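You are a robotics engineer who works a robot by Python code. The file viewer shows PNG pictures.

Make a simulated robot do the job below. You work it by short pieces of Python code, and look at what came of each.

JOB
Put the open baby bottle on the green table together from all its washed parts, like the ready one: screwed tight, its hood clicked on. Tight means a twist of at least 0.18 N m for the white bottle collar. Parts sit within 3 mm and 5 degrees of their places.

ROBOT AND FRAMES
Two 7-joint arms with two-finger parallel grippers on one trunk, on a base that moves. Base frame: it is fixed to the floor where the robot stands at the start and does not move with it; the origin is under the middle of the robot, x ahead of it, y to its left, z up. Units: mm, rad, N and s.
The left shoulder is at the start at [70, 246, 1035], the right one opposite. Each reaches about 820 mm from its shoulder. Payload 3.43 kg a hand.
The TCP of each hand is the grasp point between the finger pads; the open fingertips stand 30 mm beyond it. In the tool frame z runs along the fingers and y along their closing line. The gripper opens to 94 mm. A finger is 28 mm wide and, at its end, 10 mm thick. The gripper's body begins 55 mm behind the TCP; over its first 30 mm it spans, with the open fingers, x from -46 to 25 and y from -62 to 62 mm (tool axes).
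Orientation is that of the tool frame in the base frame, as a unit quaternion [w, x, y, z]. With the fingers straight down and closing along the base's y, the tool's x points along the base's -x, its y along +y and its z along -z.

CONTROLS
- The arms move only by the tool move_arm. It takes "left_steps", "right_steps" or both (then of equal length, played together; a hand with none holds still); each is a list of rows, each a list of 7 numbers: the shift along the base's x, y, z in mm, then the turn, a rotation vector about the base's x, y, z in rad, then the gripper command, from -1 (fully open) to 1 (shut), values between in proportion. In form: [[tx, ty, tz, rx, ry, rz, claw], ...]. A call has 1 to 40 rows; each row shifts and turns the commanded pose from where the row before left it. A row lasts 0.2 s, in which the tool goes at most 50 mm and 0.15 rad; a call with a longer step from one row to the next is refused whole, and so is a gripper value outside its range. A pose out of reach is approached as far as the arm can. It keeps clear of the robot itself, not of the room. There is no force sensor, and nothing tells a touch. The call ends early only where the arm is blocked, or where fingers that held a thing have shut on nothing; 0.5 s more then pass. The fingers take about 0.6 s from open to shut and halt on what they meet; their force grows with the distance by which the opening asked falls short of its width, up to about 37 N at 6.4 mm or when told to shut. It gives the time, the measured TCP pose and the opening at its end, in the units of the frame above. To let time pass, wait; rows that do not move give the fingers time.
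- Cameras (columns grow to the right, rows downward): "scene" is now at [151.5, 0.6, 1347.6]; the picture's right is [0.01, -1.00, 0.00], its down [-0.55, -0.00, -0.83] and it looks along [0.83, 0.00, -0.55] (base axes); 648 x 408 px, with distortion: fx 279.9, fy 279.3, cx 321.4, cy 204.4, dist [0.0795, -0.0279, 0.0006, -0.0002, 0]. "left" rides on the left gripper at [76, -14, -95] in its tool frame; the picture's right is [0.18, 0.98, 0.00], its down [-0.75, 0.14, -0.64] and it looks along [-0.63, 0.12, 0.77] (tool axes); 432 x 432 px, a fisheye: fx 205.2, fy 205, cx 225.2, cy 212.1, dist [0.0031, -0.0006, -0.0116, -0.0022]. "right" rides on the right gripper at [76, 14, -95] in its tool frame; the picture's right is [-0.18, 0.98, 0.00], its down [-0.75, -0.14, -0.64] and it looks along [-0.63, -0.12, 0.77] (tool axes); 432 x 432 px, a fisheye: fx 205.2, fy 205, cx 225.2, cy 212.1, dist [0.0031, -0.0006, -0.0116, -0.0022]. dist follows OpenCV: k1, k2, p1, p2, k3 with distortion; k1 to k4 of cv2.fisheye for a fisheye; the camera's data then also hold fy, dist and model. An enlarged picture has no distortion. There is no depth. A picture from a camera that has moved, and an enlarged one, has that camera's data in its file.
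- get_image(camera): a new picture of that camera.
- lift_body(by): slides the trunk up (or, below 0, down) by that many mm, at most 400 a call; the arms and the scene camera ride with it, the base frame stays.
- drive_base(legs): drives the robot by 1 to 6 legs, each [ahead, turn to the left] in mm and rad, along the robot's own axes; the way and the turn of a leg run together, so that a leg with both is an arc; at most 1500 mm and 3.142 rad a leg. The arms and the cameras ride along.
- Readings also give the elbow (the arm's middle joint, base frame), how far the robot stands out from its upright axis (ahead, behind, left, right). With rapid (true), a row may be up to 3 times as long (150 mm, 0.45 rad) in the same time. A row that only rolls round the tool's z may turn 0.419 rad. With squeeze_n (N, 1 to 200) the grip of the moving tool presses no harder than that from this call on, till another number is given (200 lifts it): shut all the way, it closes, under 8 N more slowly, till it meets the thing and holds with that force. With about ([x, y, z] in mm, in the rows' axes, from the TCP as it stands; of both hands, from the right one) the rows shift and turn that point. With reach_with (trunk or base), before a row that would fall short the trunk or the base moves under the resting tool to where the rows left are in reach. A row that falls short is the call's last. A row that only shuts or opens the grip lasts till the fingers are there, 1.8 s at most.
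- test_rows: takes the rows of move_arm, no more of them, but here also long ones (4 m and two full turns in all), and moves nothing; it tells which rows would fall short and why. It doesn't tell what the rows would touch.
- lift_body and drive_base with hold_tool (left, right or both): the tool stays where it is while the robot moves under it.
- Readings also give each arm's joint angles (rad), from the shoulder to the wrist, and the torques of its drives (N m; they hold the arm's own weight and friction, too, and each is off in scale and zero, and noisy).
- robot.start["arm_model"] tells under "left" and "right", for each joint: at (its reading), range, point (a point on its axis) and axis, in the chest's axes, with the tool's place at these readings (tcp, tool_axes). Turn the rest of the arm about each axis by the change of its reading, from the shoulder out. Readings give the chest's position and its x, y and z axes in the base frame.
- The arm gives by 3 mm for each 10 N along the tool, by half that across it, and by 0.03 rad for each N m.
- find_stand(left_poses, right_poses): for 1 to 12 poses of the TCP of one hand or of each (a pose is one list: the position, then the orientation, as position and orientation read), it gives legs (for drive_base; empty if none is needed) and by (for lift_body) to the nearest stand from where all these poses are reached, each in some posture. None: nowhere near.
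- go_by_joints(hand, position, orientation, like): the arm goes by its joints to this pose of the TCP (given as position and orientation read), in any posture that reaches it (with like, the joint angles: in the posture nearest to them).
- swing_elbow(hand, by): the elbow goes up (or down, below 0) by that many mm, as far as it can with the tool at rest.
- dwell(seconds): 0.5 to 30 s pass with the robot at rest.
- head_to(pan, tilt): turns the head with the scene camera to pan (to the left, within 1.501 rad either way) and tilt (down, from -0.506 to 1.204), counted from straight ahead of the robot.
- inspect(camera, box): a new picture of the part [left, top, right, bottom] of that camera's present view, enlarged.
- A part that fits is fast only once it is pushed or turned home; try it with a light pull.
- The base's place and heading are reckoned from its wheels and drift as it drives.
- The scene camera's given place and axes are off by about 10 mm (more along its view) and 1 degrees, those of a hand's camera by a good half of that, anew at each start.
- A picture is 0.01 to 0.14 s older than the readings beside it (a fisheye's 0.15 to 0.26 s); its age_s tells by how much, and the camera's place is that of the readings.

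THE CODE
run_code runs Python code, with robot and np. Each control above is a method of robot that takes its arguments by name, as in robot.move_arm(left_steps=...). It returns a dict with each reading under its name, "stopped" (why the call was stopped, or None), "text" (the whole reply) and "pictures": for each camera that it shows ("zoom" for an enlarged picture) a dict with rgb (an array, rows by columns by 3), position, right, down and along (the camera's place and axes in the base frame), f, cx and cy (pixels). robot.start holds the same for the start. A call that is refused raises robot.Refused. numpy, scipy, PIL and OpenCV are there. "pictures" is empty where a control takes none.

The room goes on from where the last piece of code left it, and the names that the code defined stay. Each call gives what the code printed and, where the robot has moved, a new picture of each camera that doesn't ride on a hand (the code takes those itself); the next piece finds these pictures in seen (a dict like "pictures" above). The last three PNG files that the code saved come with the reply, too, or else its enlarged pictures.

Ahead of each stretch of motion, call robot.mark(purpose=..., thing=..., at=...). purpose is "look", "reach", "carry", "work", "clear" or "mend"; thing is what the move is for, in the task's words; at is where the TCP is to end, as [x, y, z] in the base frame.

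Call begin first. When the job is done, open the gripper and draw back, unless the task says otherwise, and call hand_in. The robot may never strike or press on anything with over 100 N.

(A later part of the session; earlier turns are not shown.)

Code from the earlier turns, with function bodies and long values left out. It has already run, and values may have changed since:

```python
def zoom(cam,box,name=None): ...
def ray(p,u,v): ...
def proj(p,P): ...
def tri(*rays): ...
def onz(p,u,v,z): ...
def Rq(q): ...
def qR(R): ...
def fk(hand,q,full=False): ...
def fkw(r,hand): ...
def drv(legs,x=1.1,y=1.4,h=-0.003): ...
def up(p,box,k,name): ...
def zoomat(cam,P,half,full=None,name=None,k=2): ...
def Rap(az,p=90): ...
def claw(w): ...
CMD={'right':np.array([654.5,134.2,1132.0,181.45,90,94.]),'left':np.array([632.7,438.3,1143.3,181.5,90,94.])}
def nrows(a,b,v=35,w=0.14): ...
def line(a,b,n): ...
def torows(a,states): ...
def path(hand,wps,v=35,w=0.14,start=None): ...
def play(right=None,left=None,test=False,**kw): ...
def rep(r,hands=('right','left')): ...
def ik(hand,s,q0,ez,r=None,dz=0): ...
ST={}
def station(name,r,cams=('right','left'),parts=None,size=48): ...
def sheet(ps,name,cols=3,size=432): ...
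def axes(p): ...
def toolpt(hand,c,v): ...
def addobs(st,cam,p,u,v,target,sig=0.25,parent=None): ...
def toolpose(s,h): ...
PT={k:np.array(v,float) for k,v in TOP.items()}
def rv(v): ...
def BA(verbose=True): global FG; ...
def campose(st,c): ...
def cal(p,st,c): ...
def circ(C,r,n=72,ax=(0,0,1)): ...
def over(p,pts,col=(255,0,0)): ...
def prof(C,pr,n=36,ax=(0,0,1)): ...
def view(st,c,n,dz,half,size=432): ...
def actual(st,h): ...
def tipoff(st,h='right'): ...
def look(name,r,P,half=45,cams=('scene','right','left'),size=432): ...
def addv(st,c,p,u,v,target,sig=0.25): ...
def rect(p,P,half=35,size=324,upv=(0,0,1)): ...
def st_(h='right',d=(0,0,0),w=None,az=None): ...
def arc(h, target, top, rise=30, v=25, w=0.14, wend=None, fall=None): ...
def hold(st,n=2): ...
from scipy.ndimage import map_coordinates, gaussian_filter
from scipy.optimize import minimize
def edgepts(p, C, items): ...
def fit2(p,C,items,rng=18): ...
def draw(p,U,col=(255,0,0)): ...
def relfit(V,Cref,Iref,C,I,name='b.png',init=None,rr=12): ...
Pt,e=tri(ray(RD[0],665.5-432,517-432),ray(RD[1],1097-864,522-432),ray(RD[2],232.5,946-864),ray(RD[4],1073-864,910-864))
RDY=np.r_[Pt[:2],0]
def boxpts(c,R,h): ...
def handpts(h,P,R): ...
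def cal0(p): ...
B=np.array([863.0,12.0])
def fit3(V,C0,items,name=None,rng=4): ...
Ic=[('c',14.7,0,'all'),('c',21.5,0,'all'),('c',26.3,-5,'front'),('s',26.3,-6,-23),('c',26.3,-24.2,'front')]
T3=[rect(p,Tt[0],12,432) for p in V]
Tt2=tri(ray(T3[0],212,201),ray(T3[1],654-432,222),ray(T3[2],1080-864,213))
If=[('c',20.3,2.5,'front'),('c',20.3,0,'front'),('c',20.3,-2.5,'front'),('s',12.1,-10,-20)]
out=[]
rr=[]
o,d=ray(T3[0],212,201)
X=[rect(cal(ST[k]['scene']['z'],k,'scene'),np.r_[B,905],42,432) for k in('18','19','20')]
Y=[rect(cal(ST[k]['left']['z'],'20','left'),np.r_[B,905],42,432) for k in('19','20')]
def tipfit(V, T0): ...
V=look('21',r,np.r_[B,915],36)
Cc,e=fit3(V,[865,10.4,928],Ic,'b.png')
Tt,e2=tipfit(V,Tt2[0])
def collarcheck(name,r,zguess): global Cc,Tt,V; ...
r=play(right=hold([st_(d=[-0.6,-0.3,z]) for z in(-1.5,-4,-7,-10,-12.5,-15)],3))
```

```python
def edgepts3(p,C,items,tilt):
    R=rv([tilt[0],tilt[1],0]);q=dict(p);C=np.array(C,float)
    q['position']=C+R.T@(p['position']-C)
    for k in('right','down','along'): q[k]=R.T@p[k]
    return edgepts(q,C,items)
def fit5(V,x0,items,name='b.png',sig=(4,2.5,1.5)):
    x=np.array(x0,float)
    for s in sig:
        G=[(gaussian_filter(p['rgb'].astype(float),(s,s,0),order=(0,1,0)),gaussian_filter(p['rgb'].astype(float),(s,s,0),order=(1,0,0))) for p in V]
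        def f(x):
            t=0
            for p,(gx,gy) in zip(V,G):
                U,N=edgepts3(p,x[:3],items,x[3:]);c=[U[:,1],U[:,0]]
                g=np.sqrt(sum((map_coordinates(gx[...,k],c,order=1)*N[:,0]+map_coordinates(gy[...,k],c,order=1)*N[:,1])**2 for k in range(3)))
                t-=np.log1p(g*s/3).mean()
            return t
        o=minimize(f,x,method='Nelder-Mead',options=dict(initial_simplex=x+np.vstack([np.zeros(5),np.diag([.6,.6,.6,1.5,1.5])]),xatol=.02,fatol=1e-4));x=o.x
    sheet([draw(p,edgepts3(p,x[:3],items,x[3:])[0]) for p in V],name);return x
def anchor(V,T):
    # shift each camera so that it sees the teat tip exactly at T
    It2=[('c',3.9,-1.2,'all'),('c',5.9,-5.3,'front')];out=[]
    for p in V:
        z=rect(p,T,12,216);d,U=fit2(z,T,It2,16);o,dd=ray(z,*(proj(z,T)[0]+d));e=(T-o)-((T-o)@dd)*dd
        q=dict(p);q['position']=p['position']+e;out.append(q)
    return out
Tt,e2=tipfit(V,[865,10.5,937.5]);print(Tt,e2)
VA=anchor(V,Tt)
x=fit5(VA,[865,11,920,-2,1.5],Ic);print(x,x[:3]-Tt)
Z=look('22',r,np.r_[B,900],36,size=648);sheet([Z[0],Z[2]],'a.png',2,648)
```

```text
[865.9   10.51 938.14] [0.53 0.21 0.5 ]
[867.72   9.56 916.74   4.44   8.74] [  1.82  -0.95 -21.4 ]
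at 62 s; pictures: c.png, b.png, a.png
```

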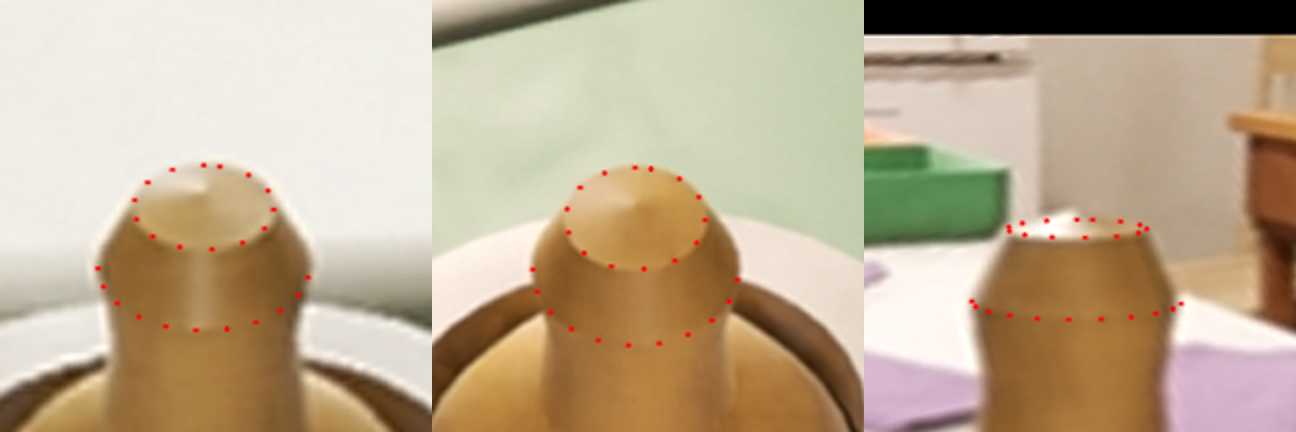

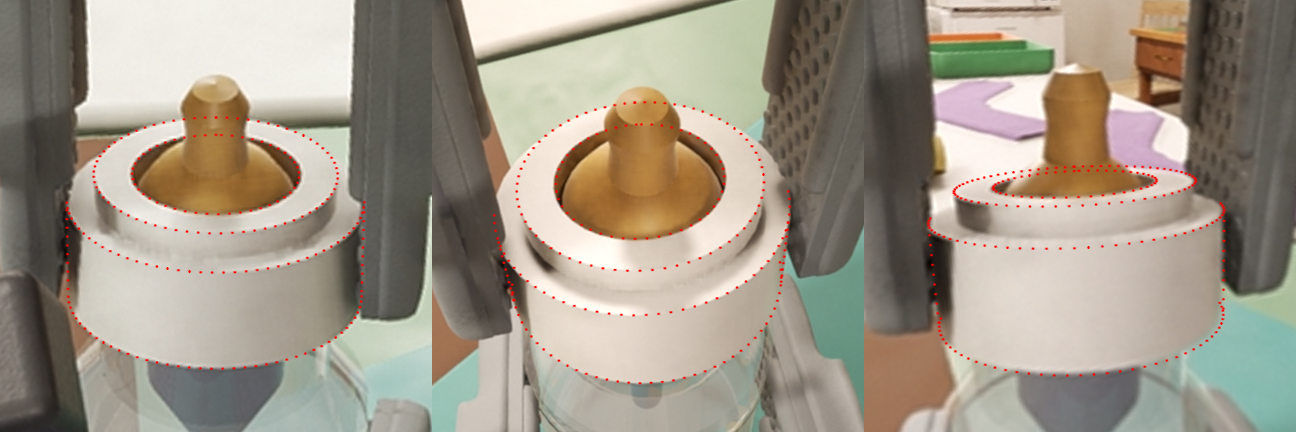

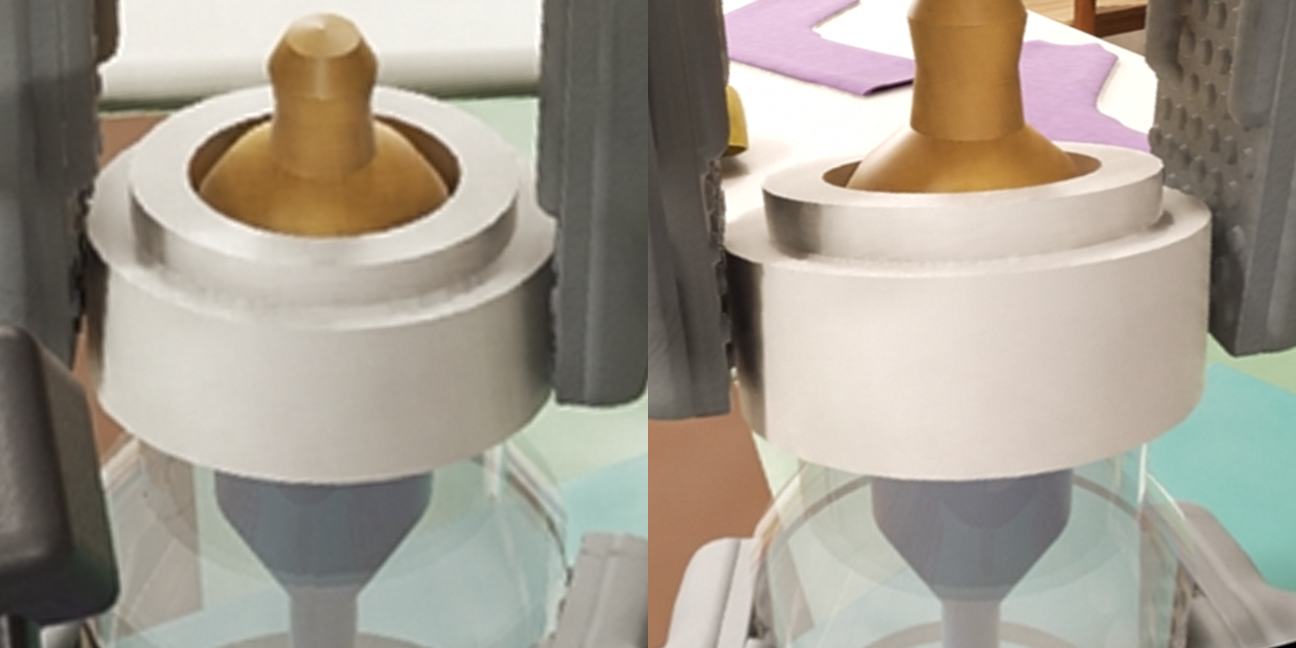

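```python
x22=x.copy()
def score(p,C,items,s=1.2):
    im=p['rgb'].astype(float);gx=gaussian_filter(im,(s,s,0),order=(0,1,0));gy=gaussian_filter(im,(s,s,0),order=(1,0,0))
    U,N=edgepts(p,C,items);c=[U[:,1],U[:,0]]
    g=np.sqrt(sum((map_coordinates(gx[...,k],c,order=1)*N[:,0]+map_coordinates(gy[...,k],c,order=1)*N[:,1])**2 for k in range(3)))
    return np.log1p(g/2).mean()
out=[]
for st in '234':
    p=rect(cal(ST[st]['right']['collar'],st,'right'),PT['collar']+[0,0,-10],34,432)
    d,U=fit2(p,PT['collar'],Ic,8);p['cx']+=d[0];p['cy']+=d[1]
    res=[]
    for rs_,dz,a in [(np.arange(13.5,16,.1),0,'all'),(np.arange(19.5,24,.1),-24.2,'back'),(np.arange(25,27.5,.1),-24.2,'front')]:
        res.append(rs_[np.argmax([score(p,PT['collar'],[('c',q,dz,a)]) for q in rs_])])
    print(st,d,np.array(res));out.append(draw(p,edgepts(p,PT['collar'],Ic+[('c',res[1],-24.2,'back')])[0]))
# stack seen from opposite sides when the right hand was at the collar
for c in('right','left'):
    p=rect(cal(ST['19'][c]['z'],'19',c),np.r_[864.5,11,890],30,432);out.append(p)
out.append(rect(cal(ST['17']['right']['z'],'17','right'),np.r_[863,11.6,895],30,432))
sheet(out,'a.png')
Zb=look('22',r,np.r_[864,11,868],42,size=648);sheet([Zb[0],Zb[2]],'b.png',2,648)
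```

```text
2 [-0.8 -1.8] [14.9 21.7 26.3]
3 [-1.  -1.4] [15.  21.8 26.4]
4 [ 0.8 -2. ] [14.9 21.7 26.4]
at 62 s; pictures: a.png, b.png
```

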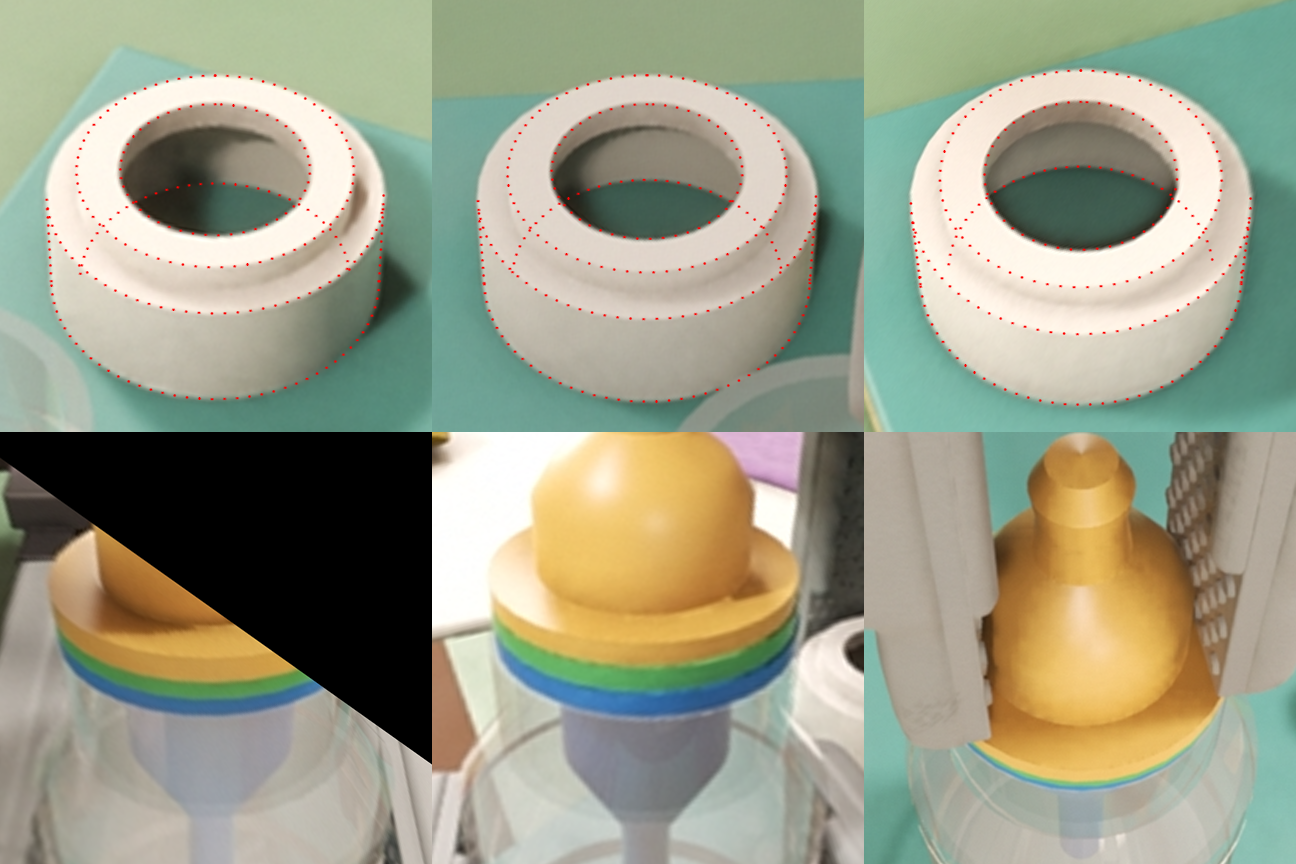

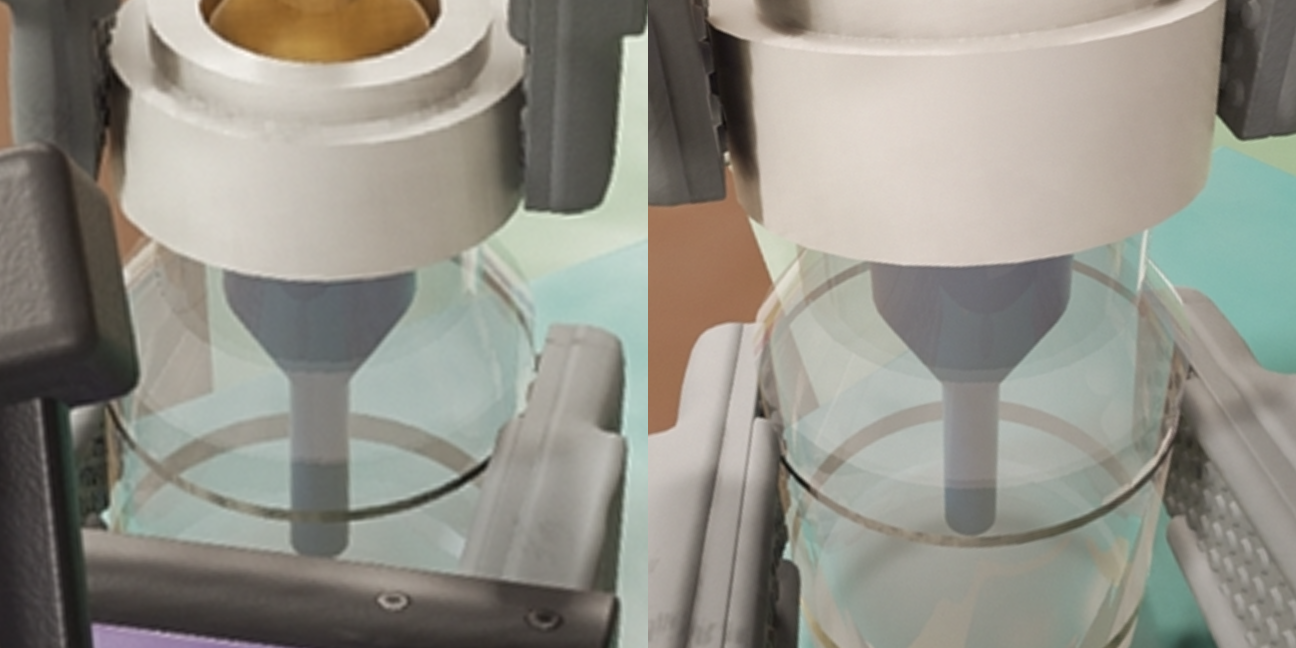

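```python
def about(s,pt_tool,d=(0,0,0),az=None,pitch=None,w=None):
    X=toolpt('right',s,pt_tool)+d;n=s.copy()
    if az is not None:n[3]=az
    if pitch is not None:n[4]=pitch
    if w is not None:n[5]=w
    n[:3]=X-Rap(n[3],n[4]).apply(pt_tool);return n
Ic=[('c',14.9,0,'all'),('c',21.7,0,'all'),('c',26.4,-5,'front'),('s',26.4,-6,-23),('c',26.4,-24.2,'front')]
s0=CMD['right'].copy();pb=[1.7,0,35.6]
pp=[about(s0,pb,[0,0,2.5]),about(s0,pb,[0,0,5]),about(s0,pb,[0,0,5.7],pitch=92.5),about(s0,pb,[0,0,6.2],pitch=95)]
robot.mark(purpose='mend',thing='white bottle collar',at=pp[-1][:3].tolist())
r=play(right=hold(pp,3))
def cstate(name,r,x0):
    global V,VA,Tt
    V=look(name,r,np.r_[B,910],42)
    Tt,e2=tipfit(V,[865.3,10.5,937.5]);VA=anchor(V,Tt)
    x=fit5(VA,np.r_[Tt+x0[:3],x0[3:]],Ic);bot=x[:3]-24.2*rv([x[3],x[4],0])[:,2]
    P,R=actual(name,'right');P=P+VA[1]['position']-V[1]['position']
    print('tip',Tt,'top-tip',x[:3]-Tt,'bottom-tip',bot-Tt,'tilt',x[3:],'top in tool',R.T@(x[:3]-P));return x
x=cstate('23',r,[0.5,0,-19.5,2.3,4.3])
```

```text
t 63.4 stopped None chest [250.0, 256.8, 1034.6]
  right cmd [863.21  12.15 931.21 150.    95.     0.  ] err [ 0.49  0.25 -1.41] fk [ 0.41  0.62 -1.66] rot [ 0.11 -0.13  0.18] w 52.1
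    q [2.159, 0.602, 0.883, 1.325, 1.555, 1.625, -2.559] tau [18.29, -2.05, 6.98, -4.21, 0.0, 0.03, -0.05] elbow [548.2, -128.7, 1159.8]
tip [865.28  11.21 937.94] top-tip [  0.82   0.1  -19.16] bottom-tip [ -1.32   0.97 -43.25] tilt [2.07 5.07] top in tool [-2.17  0.2  11.59]
at 63 s; pictures: scene, c.png, b.png
```

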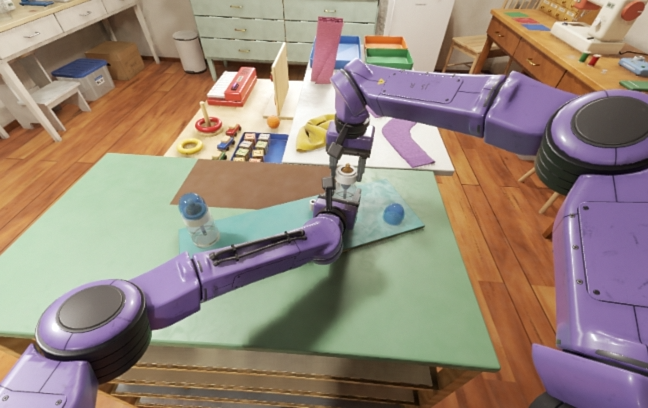

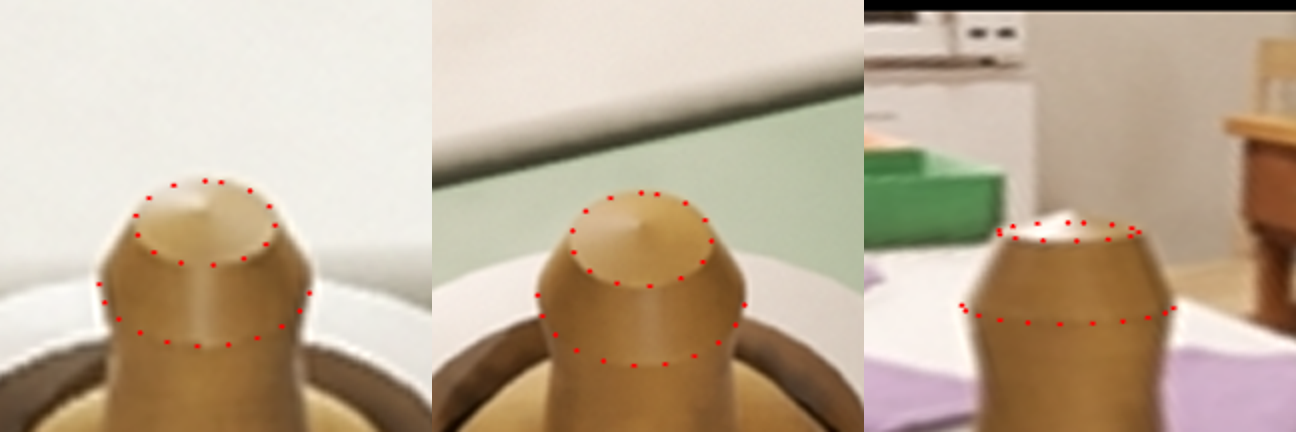

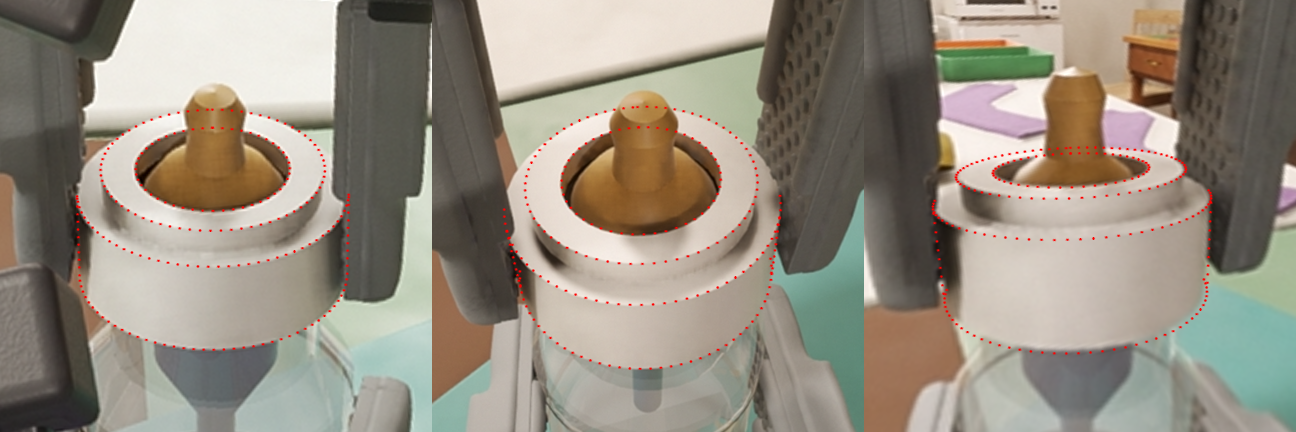

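```python
s0=CMD['right'].copy()
pp=[about(s0,pb,[0,-0.1,0],pitch=97.6),about(s0,pb,[0.1,-0.3,-0.5],pitch=100.2),about(s0,pb,[0.1,-0.3,-2],pitch=100.2)]
r=play(right=hold(pp,3))
x=cstate('24',r,[-1,0.6,-21,0,0])
```

```text
t 64.7 stopped None chest [250.0, 256.8, 1034.6]
  right cmd [860.52  13.47 928.94 150.   100.2    0.  ] err [-0.02  0.43 -0.64] fk [-0.08 -0.84 -0.99] rot [ 0.46 -0.01  0.15] w 52.1
    q [2.192, 0.634, 0.873, 1.426, 1.491, 1.552, -2.449] tau [17.65, -2.44, 7.06, -4.18, -0.08, -0.13, 0.01] elbow [545.1, -135.0, 1164.3]
tip [865.3   10.98 937.62] top-tip [ -1.12  -0.05 -20.99] bottom-tip [ -1.4   -0.15 -45.19] tilt [-0.23  0.67] top in tool [-2.35  0.15 11.86]
at 65 s; pictures: scene, c.png, b.png
```

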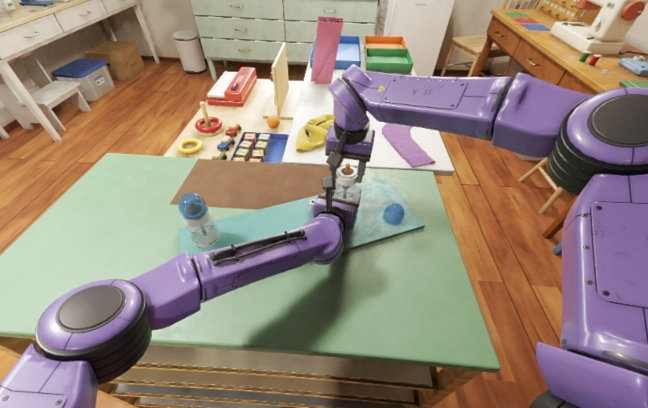

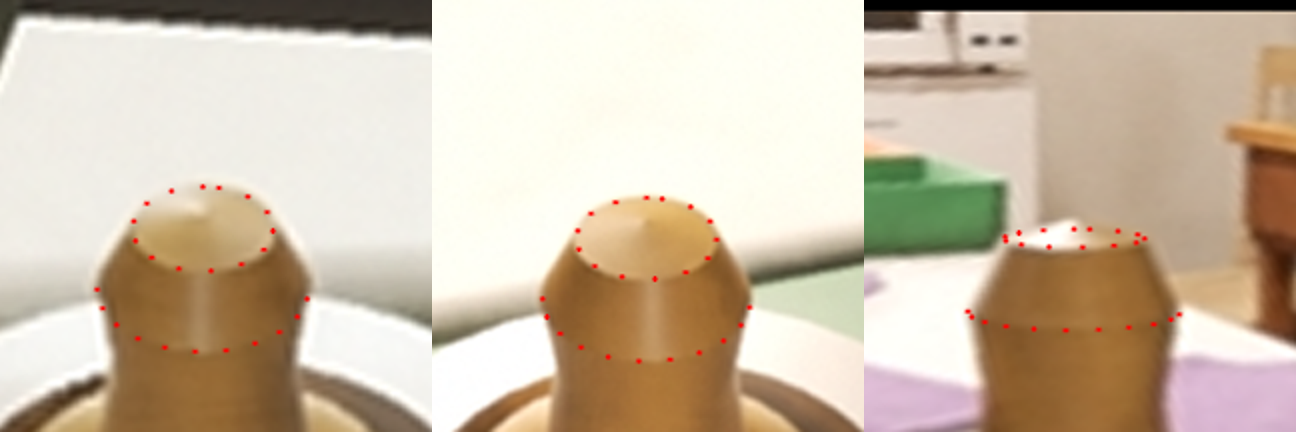

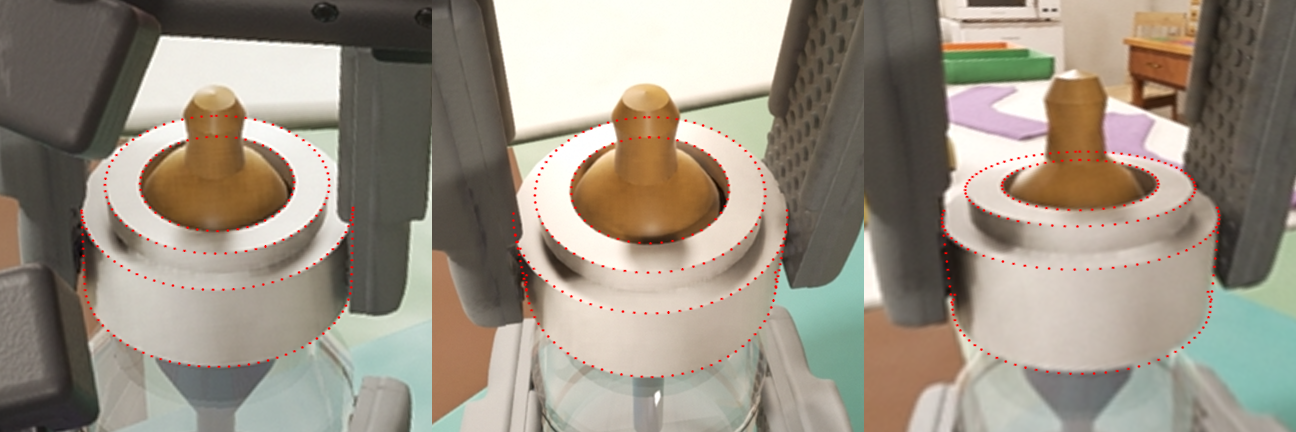

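```python
s0=CMD['right'].copy()
a=about(s0,pb,[0.4,0.3,-1.5]);b=about(s0,pb,[0.4,0.3,-3]);c=b.copy();c[5]=64
e=np.array([864.9,11.3,925.3,150,90,64])
r=play(right=hold([a,b,b.copy(),c]+line(c,e,3),3))
x=cstate('25',r,[-0.7,0.2,-25,0,0])
```

```text
t 67.0 stopped None chest [250.0, 256.8, 1034.6]
  right cmd [864.9  11.3 925.3 150.   90.   64. ] err [-1.2  0.8 -0.4] fk [-0.18  0.52 -0.27] rot [ 0.08 -0.14  0.23] w 63.7
    q [2.119, 0.576, 0.887, 1.234, 1.609, 1.693, -2.658] tau [18.36, -1.98, 6.57, -3.96, 0.01, -0.08, -0.04] elbow [558.1, -120.8, 1150.6]
tip [864.78  11.7  937.76] top-tip [ -1.33   0.54 -23.87] bottom-tip [ -1.25   0.62 -48.07] tilt [ 0.19 -0.2 ] top in tool [ 1.13 -0.13 11.38]
at 67 s; pictures: scene, c.png, b.png
```

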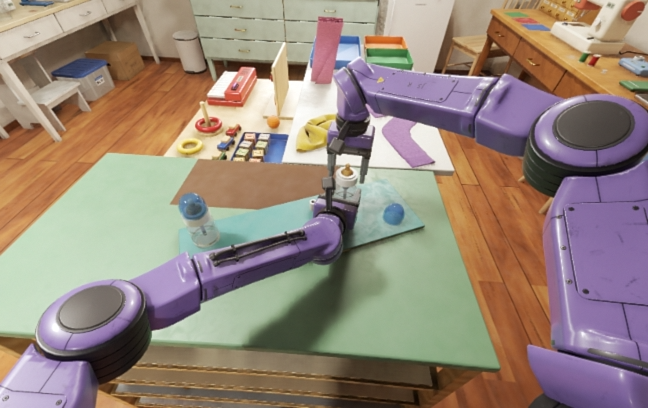

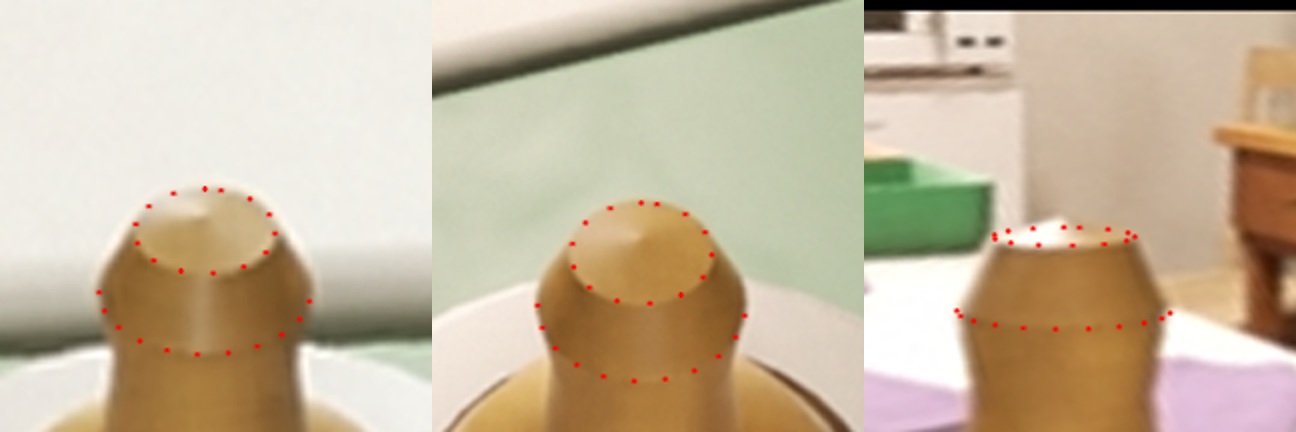

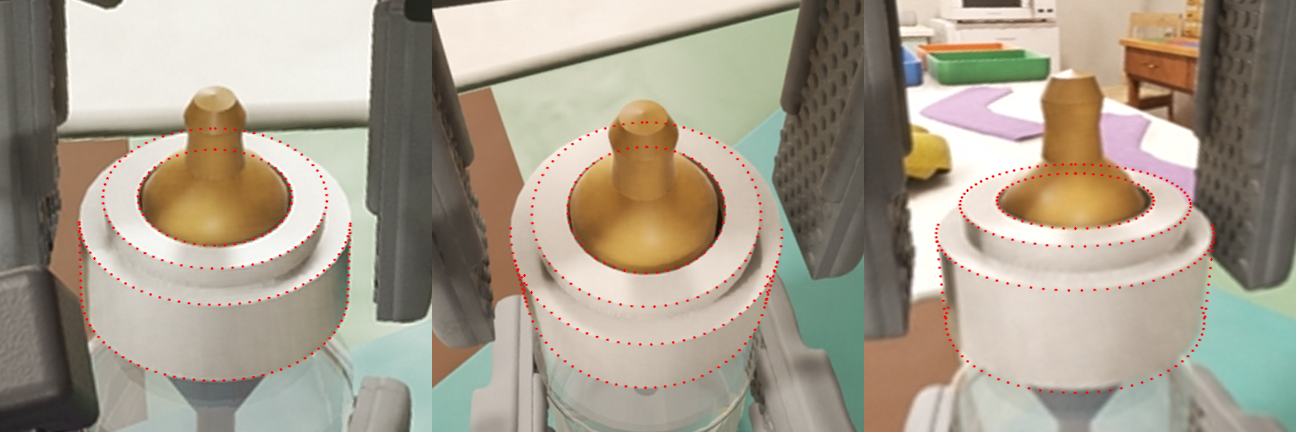

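```python
robot.mark(purpose='work',thing='white bottle collar',at=[864.1,11.8,920])
r=play(right=[st_(d=[-0.8,0.45,0]),st_(d=[-0.8,0.45,0],w=0)],squeeze_n=16)
def twist(deg,dz,step=15,pre=0):
    a=st_(d=[0,0,pre]);b=st_(d=[0,0,pre+dz],az=CMD['right'][3]-deg)
    return line(a,b,int(np.ceil(abs(deg)/step)))
r=play(right=hold(twist(120,-1.2,8,-1.2),2))
x=cstate('26',r,[-0.7,0.2,-25,0,0]);rep(r,['left'])
```

```text
t 68.3 stopped None chest [249.9, 256.6, 1034.6]
  right cmd [864.1   11.75 925.3  150.    90.     0.  ] err [-0.8   0.55 -0.4 ] fk [ 0.21 -0.05 -0.68] rot [-0.06 -0.22  0.23] w 51.3
    q [2.119, 0.576, 0.887, 1.236, 1.607, 1.693, -2.655] tau [19.34, -2.87, 7.01, -3.53, 0.42, 0.01, -0.01] elbow [558.1, -120.8, 1150.6]
t 71.8 stopped None chest [249.5, 256.9, 1034.6]
  right cmd [864.1   11.75 922.9   30.    90.     0.  ] err [-1.4  -0.45  0.9 ] fk [-0.79 -0.29  0.79] rot [-0.14  0.08  0.02] w 51.5
    q [2.119, 0.576, 0.883, 1.237, 1.609, 1.693, -0.557] tau [17.13, -1.54, 6.09, -3.61, -0.05, -0.32, 0.02] elbow [558.1, -120.8, 1150.6]
tip [865.32  11.23 938.21] top-tip [ -0.87   0.62 -25.1 ] bottom-tip [ -0.98   0.6  -49.3 ] tilt [-0.04  0.28] top in tool [ 1.35  0.16 10.57]
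t 71.8 stopped None chest [249.5, 256.9, 1034.6]
  left cmd [850.18  21.25 852.23 325.    14.     0.  ] err [ 1.92 -0.85 -1.33] fk [ 0.73 -0.75 -1.44] rot [-0.09 -0.09  0.09] w 55.2
    q [1.419, -0.185, 1.318, 1.133, -0.187, 0.794, 1.487] tau [18.42, -2.29, 5.21, 0.86, -0.31, -0.23, -0.06] elbow [589.0, 431.1, 985.3]
at 72 s; pictures: scene, c.png, b.png
```

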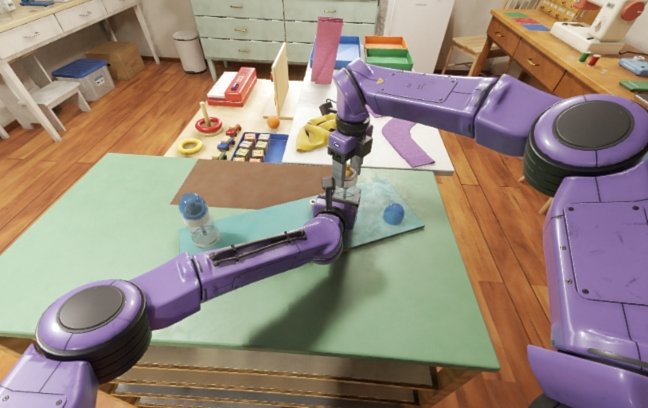

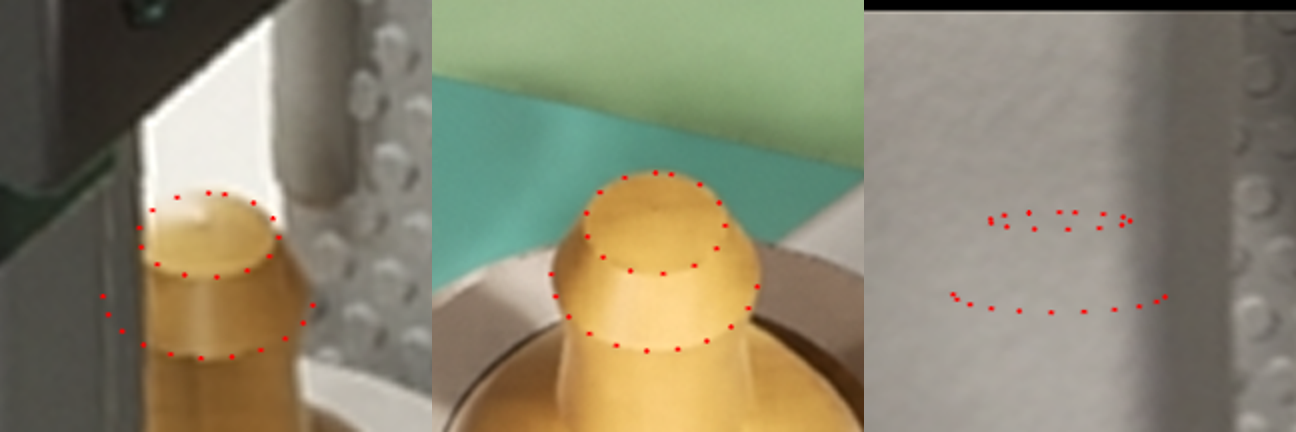

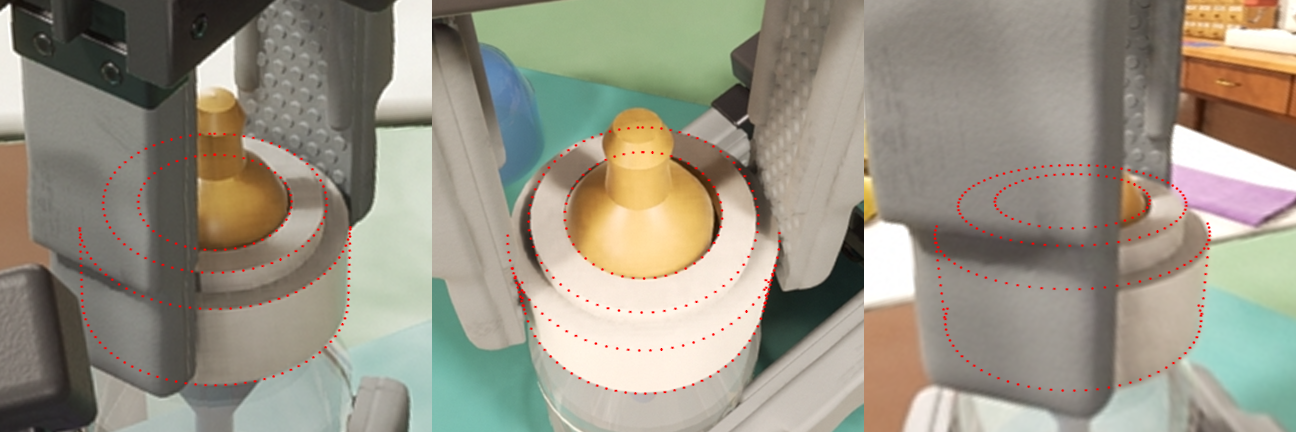

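```python
r=play(right=hold(twist(80,-0.6,8),2))
x=cstate('27',r,[-0.7,0.4,-25.5,0,0]);rep(r,['left'])
```

```text
t 74.3 stopped None chest [248.9, 257.1, 1033.6]
  right cmd [864.1   11.75 922.3  -50.    90.     0.  ] err [-0.6   0.75  0.6 ] fk [-0.65  0.23  0.01] rot [ 0.3   0.11 -0.16] w 51.5
    q [2.135, 0.56, 0.845, 1.23, 1.656, 1.672, 0.834] tau [15.89, -0.83, 5.02, -4.62, -0.46, -0.47, 0.02] elbow [558.5, -114.9, 1157.0]
tip [864.91  10.63 937.35] top-tip [ -0.72   0.69 -25.72] bottom-tip [ -0.73   0.89 -49.92] tilt [0.46 0.02] top in tool [ 0.97  0.12 10.99]
t 74.3 stopped None chest [248.9, 257.1, 1033.6]
  left cmd [850.18  21.25 852.23 325.    14.     0.  ] err [ 1.92 -1.05 -1.33] fk [ 0.66 -0.76 -2.59] rot [0.11 0.01 0.08] w 55.2
    q [1.419, -0.187, 1.318, 1.129, -0.182, 0.792, 1.484] tau [18.54, -2.63, 5.15, 1.23, -0.5, -0.16, -0.02] elbow [590.5, 429.9, 987.7]
at 74 s; pictures: scene, c.png, b.png
```

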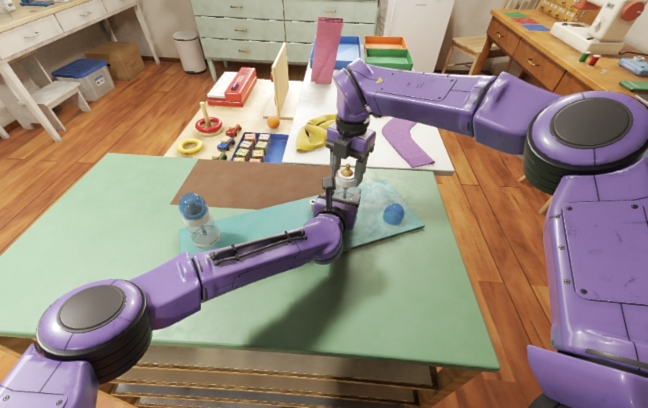

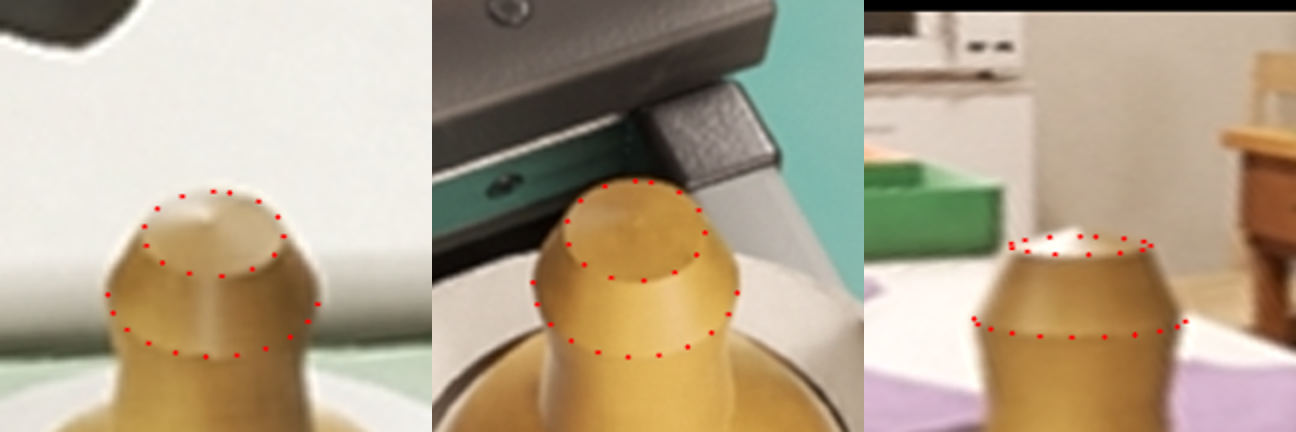

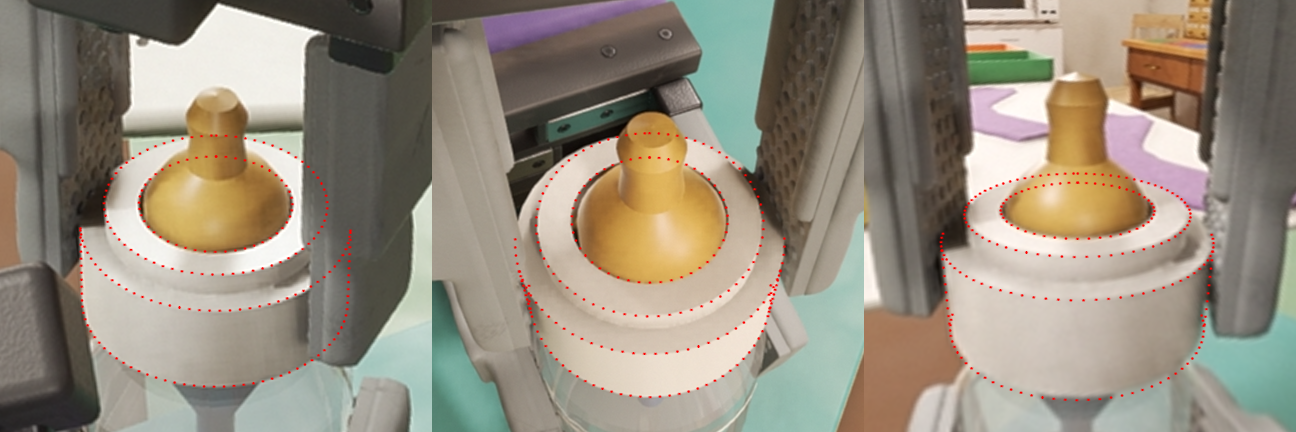

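```python
r=play(right=hold(twist(118,-1.0,8),2))
x=cstate('28',r,[-0.7,0.4,-26.8,0,0]);rep(r,['left'])
```

```text
t 77.8 stopped None chest [249.3, 257.0, 1033.6]
  right cmd [ 864.1    11.75  921.3  -168.     90.      0.  ] err [-1.6  -0.75  0.1 ] fk [-0.51  0.26 -0.68] rot [-0.09 -0.24 -0.07] w 51.5
    q [2.15, 0.555, 0.82, 1.244, 1.677, 1.644, 2.906] tau [15.53, -2.13, 4.87, -2.13, 0.57, 0.33, 0.0] elbow [556.7, -115.5, 1158.3]
tip [863.37  11.48 937.49] top-tip [ -0.67   0.52 -26.7 ] bottom-tip [ -0.5    0.62 -50.9 ] tilt [ 0.24 -0.4 ] top in tool [ 0.78  0.03 11.16]
t 77.8 stopped None chest [249.3, 257.0, 1033.6]
  left cmd [850.18  21.25 852.23 325.    14.     0.  ] err [ 1.42 -0.95 -1.43] fk [-0.28 -1.09 -3.31] rot [-0.14 -0.24  0.09] w 55.2
    q [1.415, -0.185, 1.318, 1.134, -0.199, 0.796, 1.492] tau [18.77, -1.66, 4.99, 0.53, -0.14, -0.09, -0.04] elbow [590.0, 431.0, 985.2]
at 78 s; pictures: scene, c.png, b.png
```

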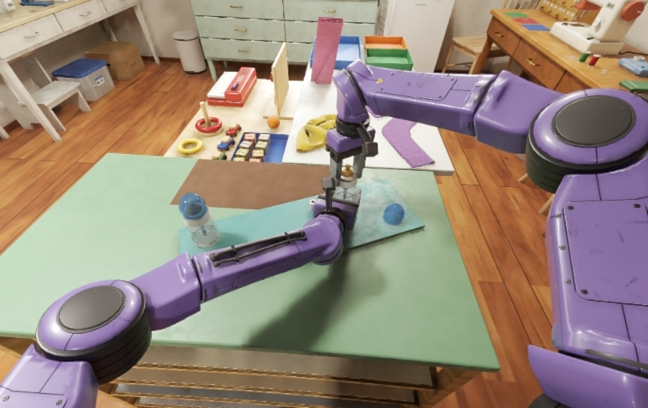

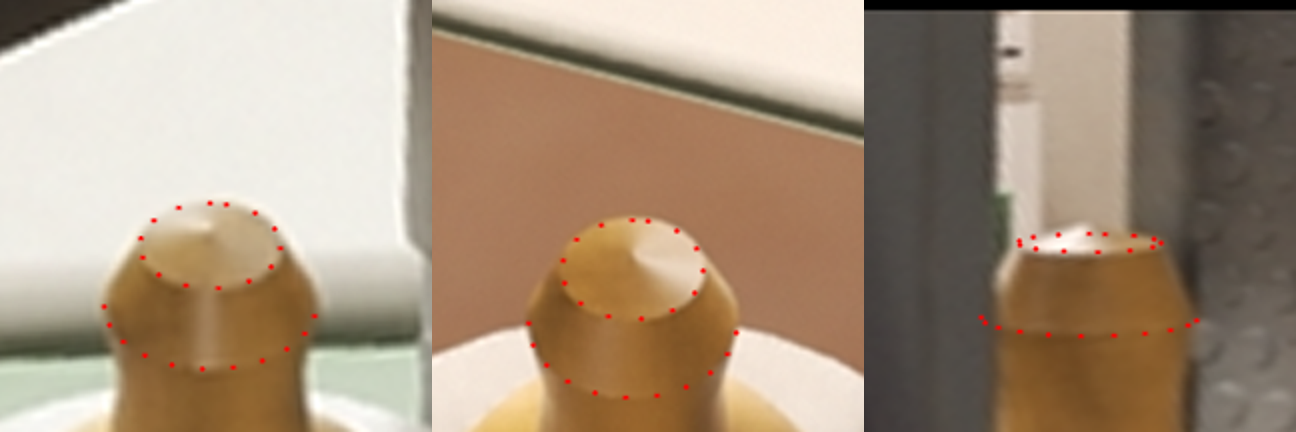

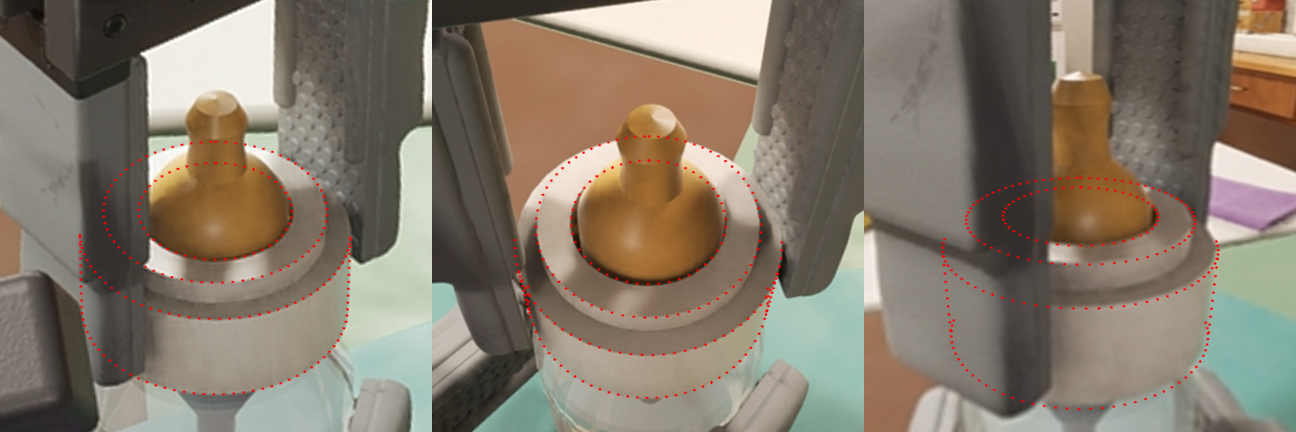

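```python
VR=[rect(cal(ST[st][c]['ready'],st,c),RDY+[0,0,910],42,432) for st,c in [('1','scene'),('2','left'),('4','right')]]
TR,e=tipfit(VR,Pt);VRA=anchor(VR,TR)
CR,e2=fit3(VRA,TR+[0,0,-30],[('c',14.9,0,'front'),('c',21.7,0,'front')]+Ic[2:],'a.png');print('ready',TR,e,CR-TR,e2)
a=st_(w=66);b=st_(w=66,az=160)
pp=[a]+line(a,b,15)
tt=play(right=pp,test=True);print(tt)
if tt.startswith('every'):
    r=play(right=hold(pp,2))
    x=cstate('29',r,[-0.7,0.4,-26.8,0,0]);rep(r,['left'])
```

```text
ready [843.77 354.37 937.4 ] [0.4  0.54 0.55] [ -0.05  -0.13 -29.99] [0.1  0.11 0.01]
every row is in reach
t 81.9 stopped None chest [249.7, 257.9, 1035.3]
  right cmd [864.1   11.75 921.3  160.    90.    66.  ] err [ 0.1   0.05 -1.3 ] fk [ 0.16  1.05 -1.3 ] rot [-0.25 -0.07  0.55] w 65.6
    q [2.098, 0.586, 0.911, 1.241, 1.578, 1.695, -2.824] tau [19.57, -1.9, 6.66, -3.98, -0.03, 0.12, -0.02] elbow [557.3, -123.2, 1146.8]
tip [864.52  11.37 937.86] top-tip [ -0.98   0.54 -26.52] bottom-tip [ -0.86   0.4  -50.71] tilt [-0.33 -0.28] top in tool [0.7  0.32 8.56]
t 81.9 stopped None chest [249.7, 257.9, 1035.3]
  left cmd [850.18  21.25 852.23 325.    14.     0.  ] err [ 1.52 -1.15 -1.33] fk [ 0.88  0.3  -0.53] rot [-0.03 -0.2   0.18] w 55.2
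    q [1.419, -0.185, 1.318, 1.134, -0.192, 0.798, 1.489] tau [17.8, -1.84, 4.94, 0.03, -0.23, -0.04, -0.04] elbow [590.9, 430.1, 983.0]
at 82 s; pictures: scene, a.png, c.png, b.png
```

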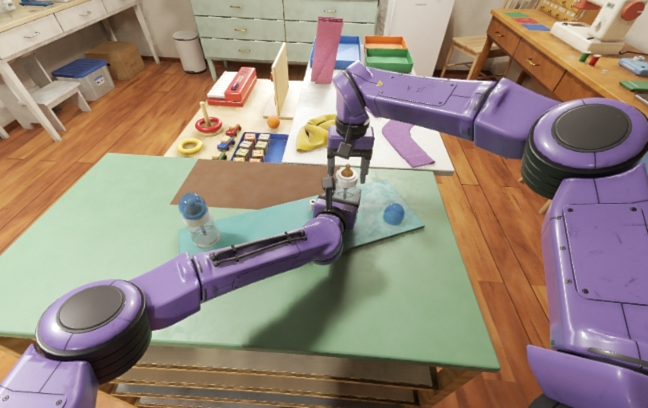

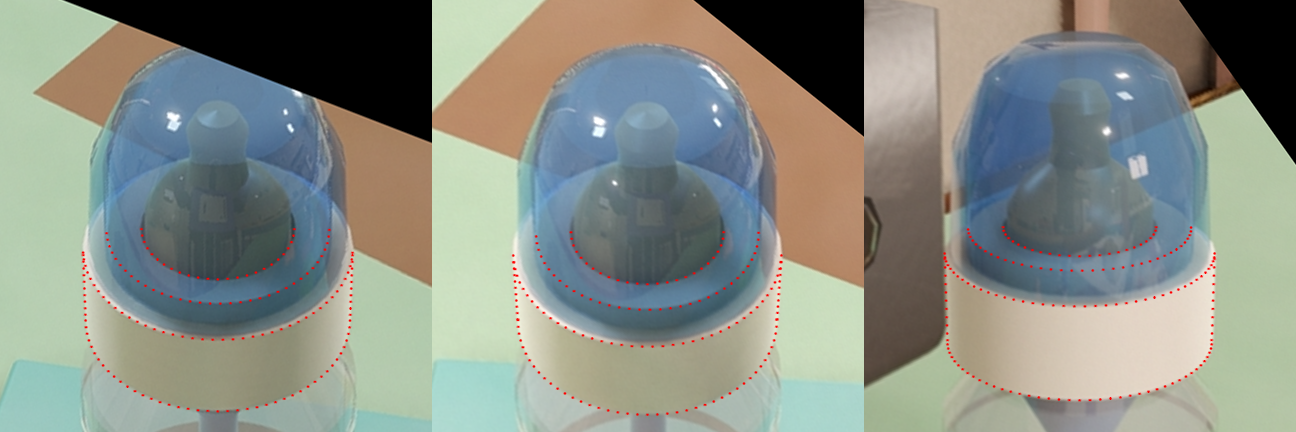

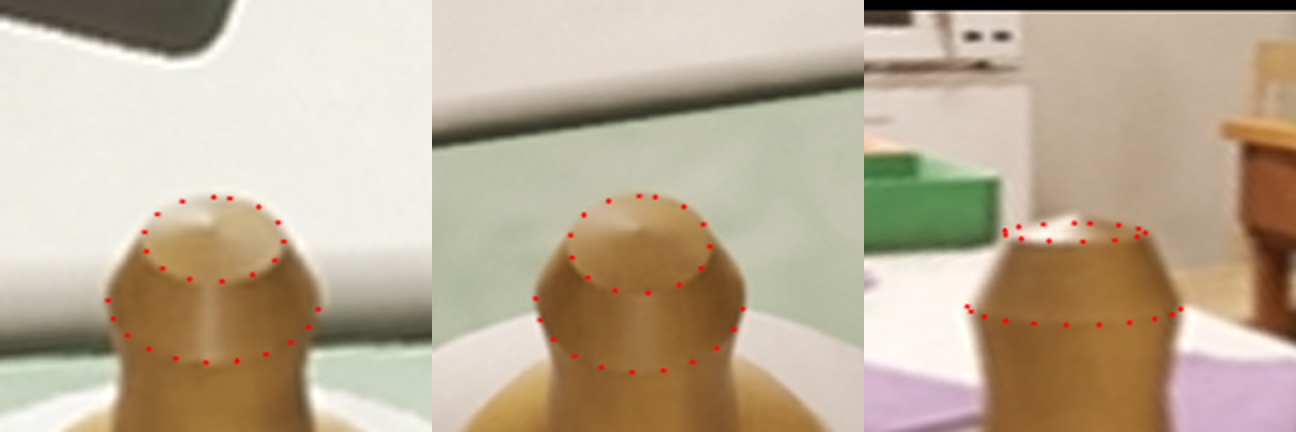

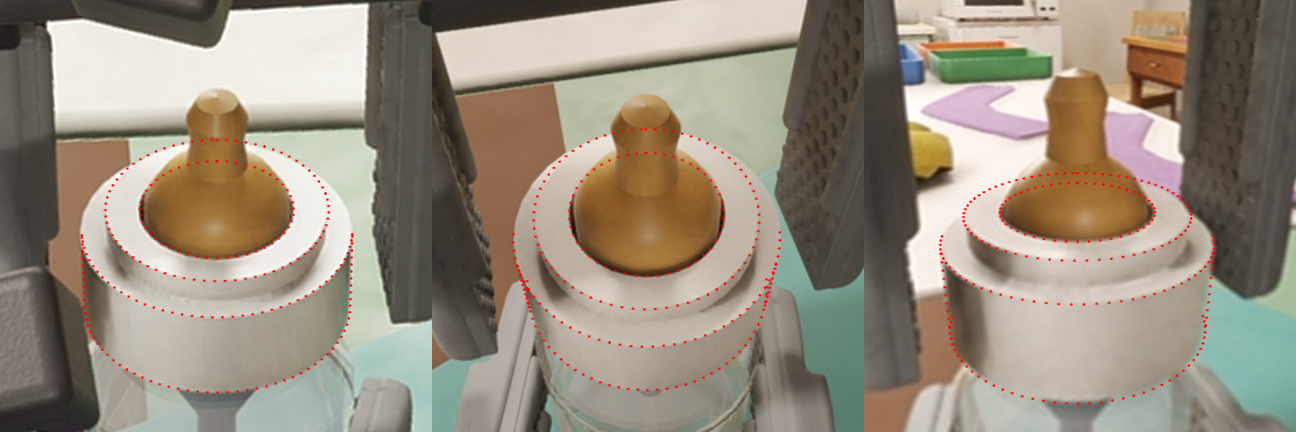

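```python
r=play(right=[st_(d=[-0.55,0.4,0]),st_(d=[-0.55,0.4,0],w=0)],squeeze_n=16)
r=play(right=hold(twist(200,-1.8,8,-0.3),2))
x=cstate('30',r,[-0.7,0.4,-28.3,0,0]);rep(r,['left'])
```

```text
t 82.9 stopped None chest [249.7, 257.8, 1035.2]
  right cmd [863.55  12.15 921.3  160.    90.     0.  ] err [-0.05 -0.15 -2.9 ] fk [ 0.06  0.59 -2.32] rot [-0.29 -0.3   0.42] w 52.0
    q [2.098, 0.588, 0.911, 1.246, 1.576, 1.693, -2.817] tau [19.37, -1.72, 6.83, -3.18, 0.13, 0.07, 0.01] elbow [556.5, -124.8, 1147.8]
t 88.4 stopped None chest [249.6, 257.8, 1034.8]
  right cmd [863.55  12.15 919.2  -40.    90.     0.  ] err [-0.85 -1.45 -1.5 ] fk [-0.31  1.03 -1.38] rot [ 0.11 -0.04  0.01] w 51.7
    q [2.128, 0.571, 0.852, 1.248, 1.648, 1.653, 0.677] tau [17.86, -1.73, 5.29, -3.3, -0.02, 0.25, -0.06] elbow [554.3, -116.0, 1155.6]
tip [863.94  11.09 938.12] top-tip [ -0.67   0.62 -28.28] bottom-tip [ -0.57   0.65 -52.48] tilt [ 0.07 -0.25] top in tool [0.46 0.09 7.67]
t 88.4 stopped None chest [249.6, 257.8, 1034.8]
  left cmd [850.18  21.25 852.23 325.    14.     0.  ] err [ 1.62 -1.15 -1.43] fk [ 0.62 -0.05 -0.97] rot [-0.07 -0.27  0.  ] w 55.2
    q [1.419, -0.185, 1.318, 1.134, -0.192, 0.796, 1.489] tau [18.07, -1.44, 5.08, 0.5, -0.31, -0.02, -0.02] elbow [587.9, 428.8, 984.5]
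at 88 s; pictures: scene, c.png, b.png
```

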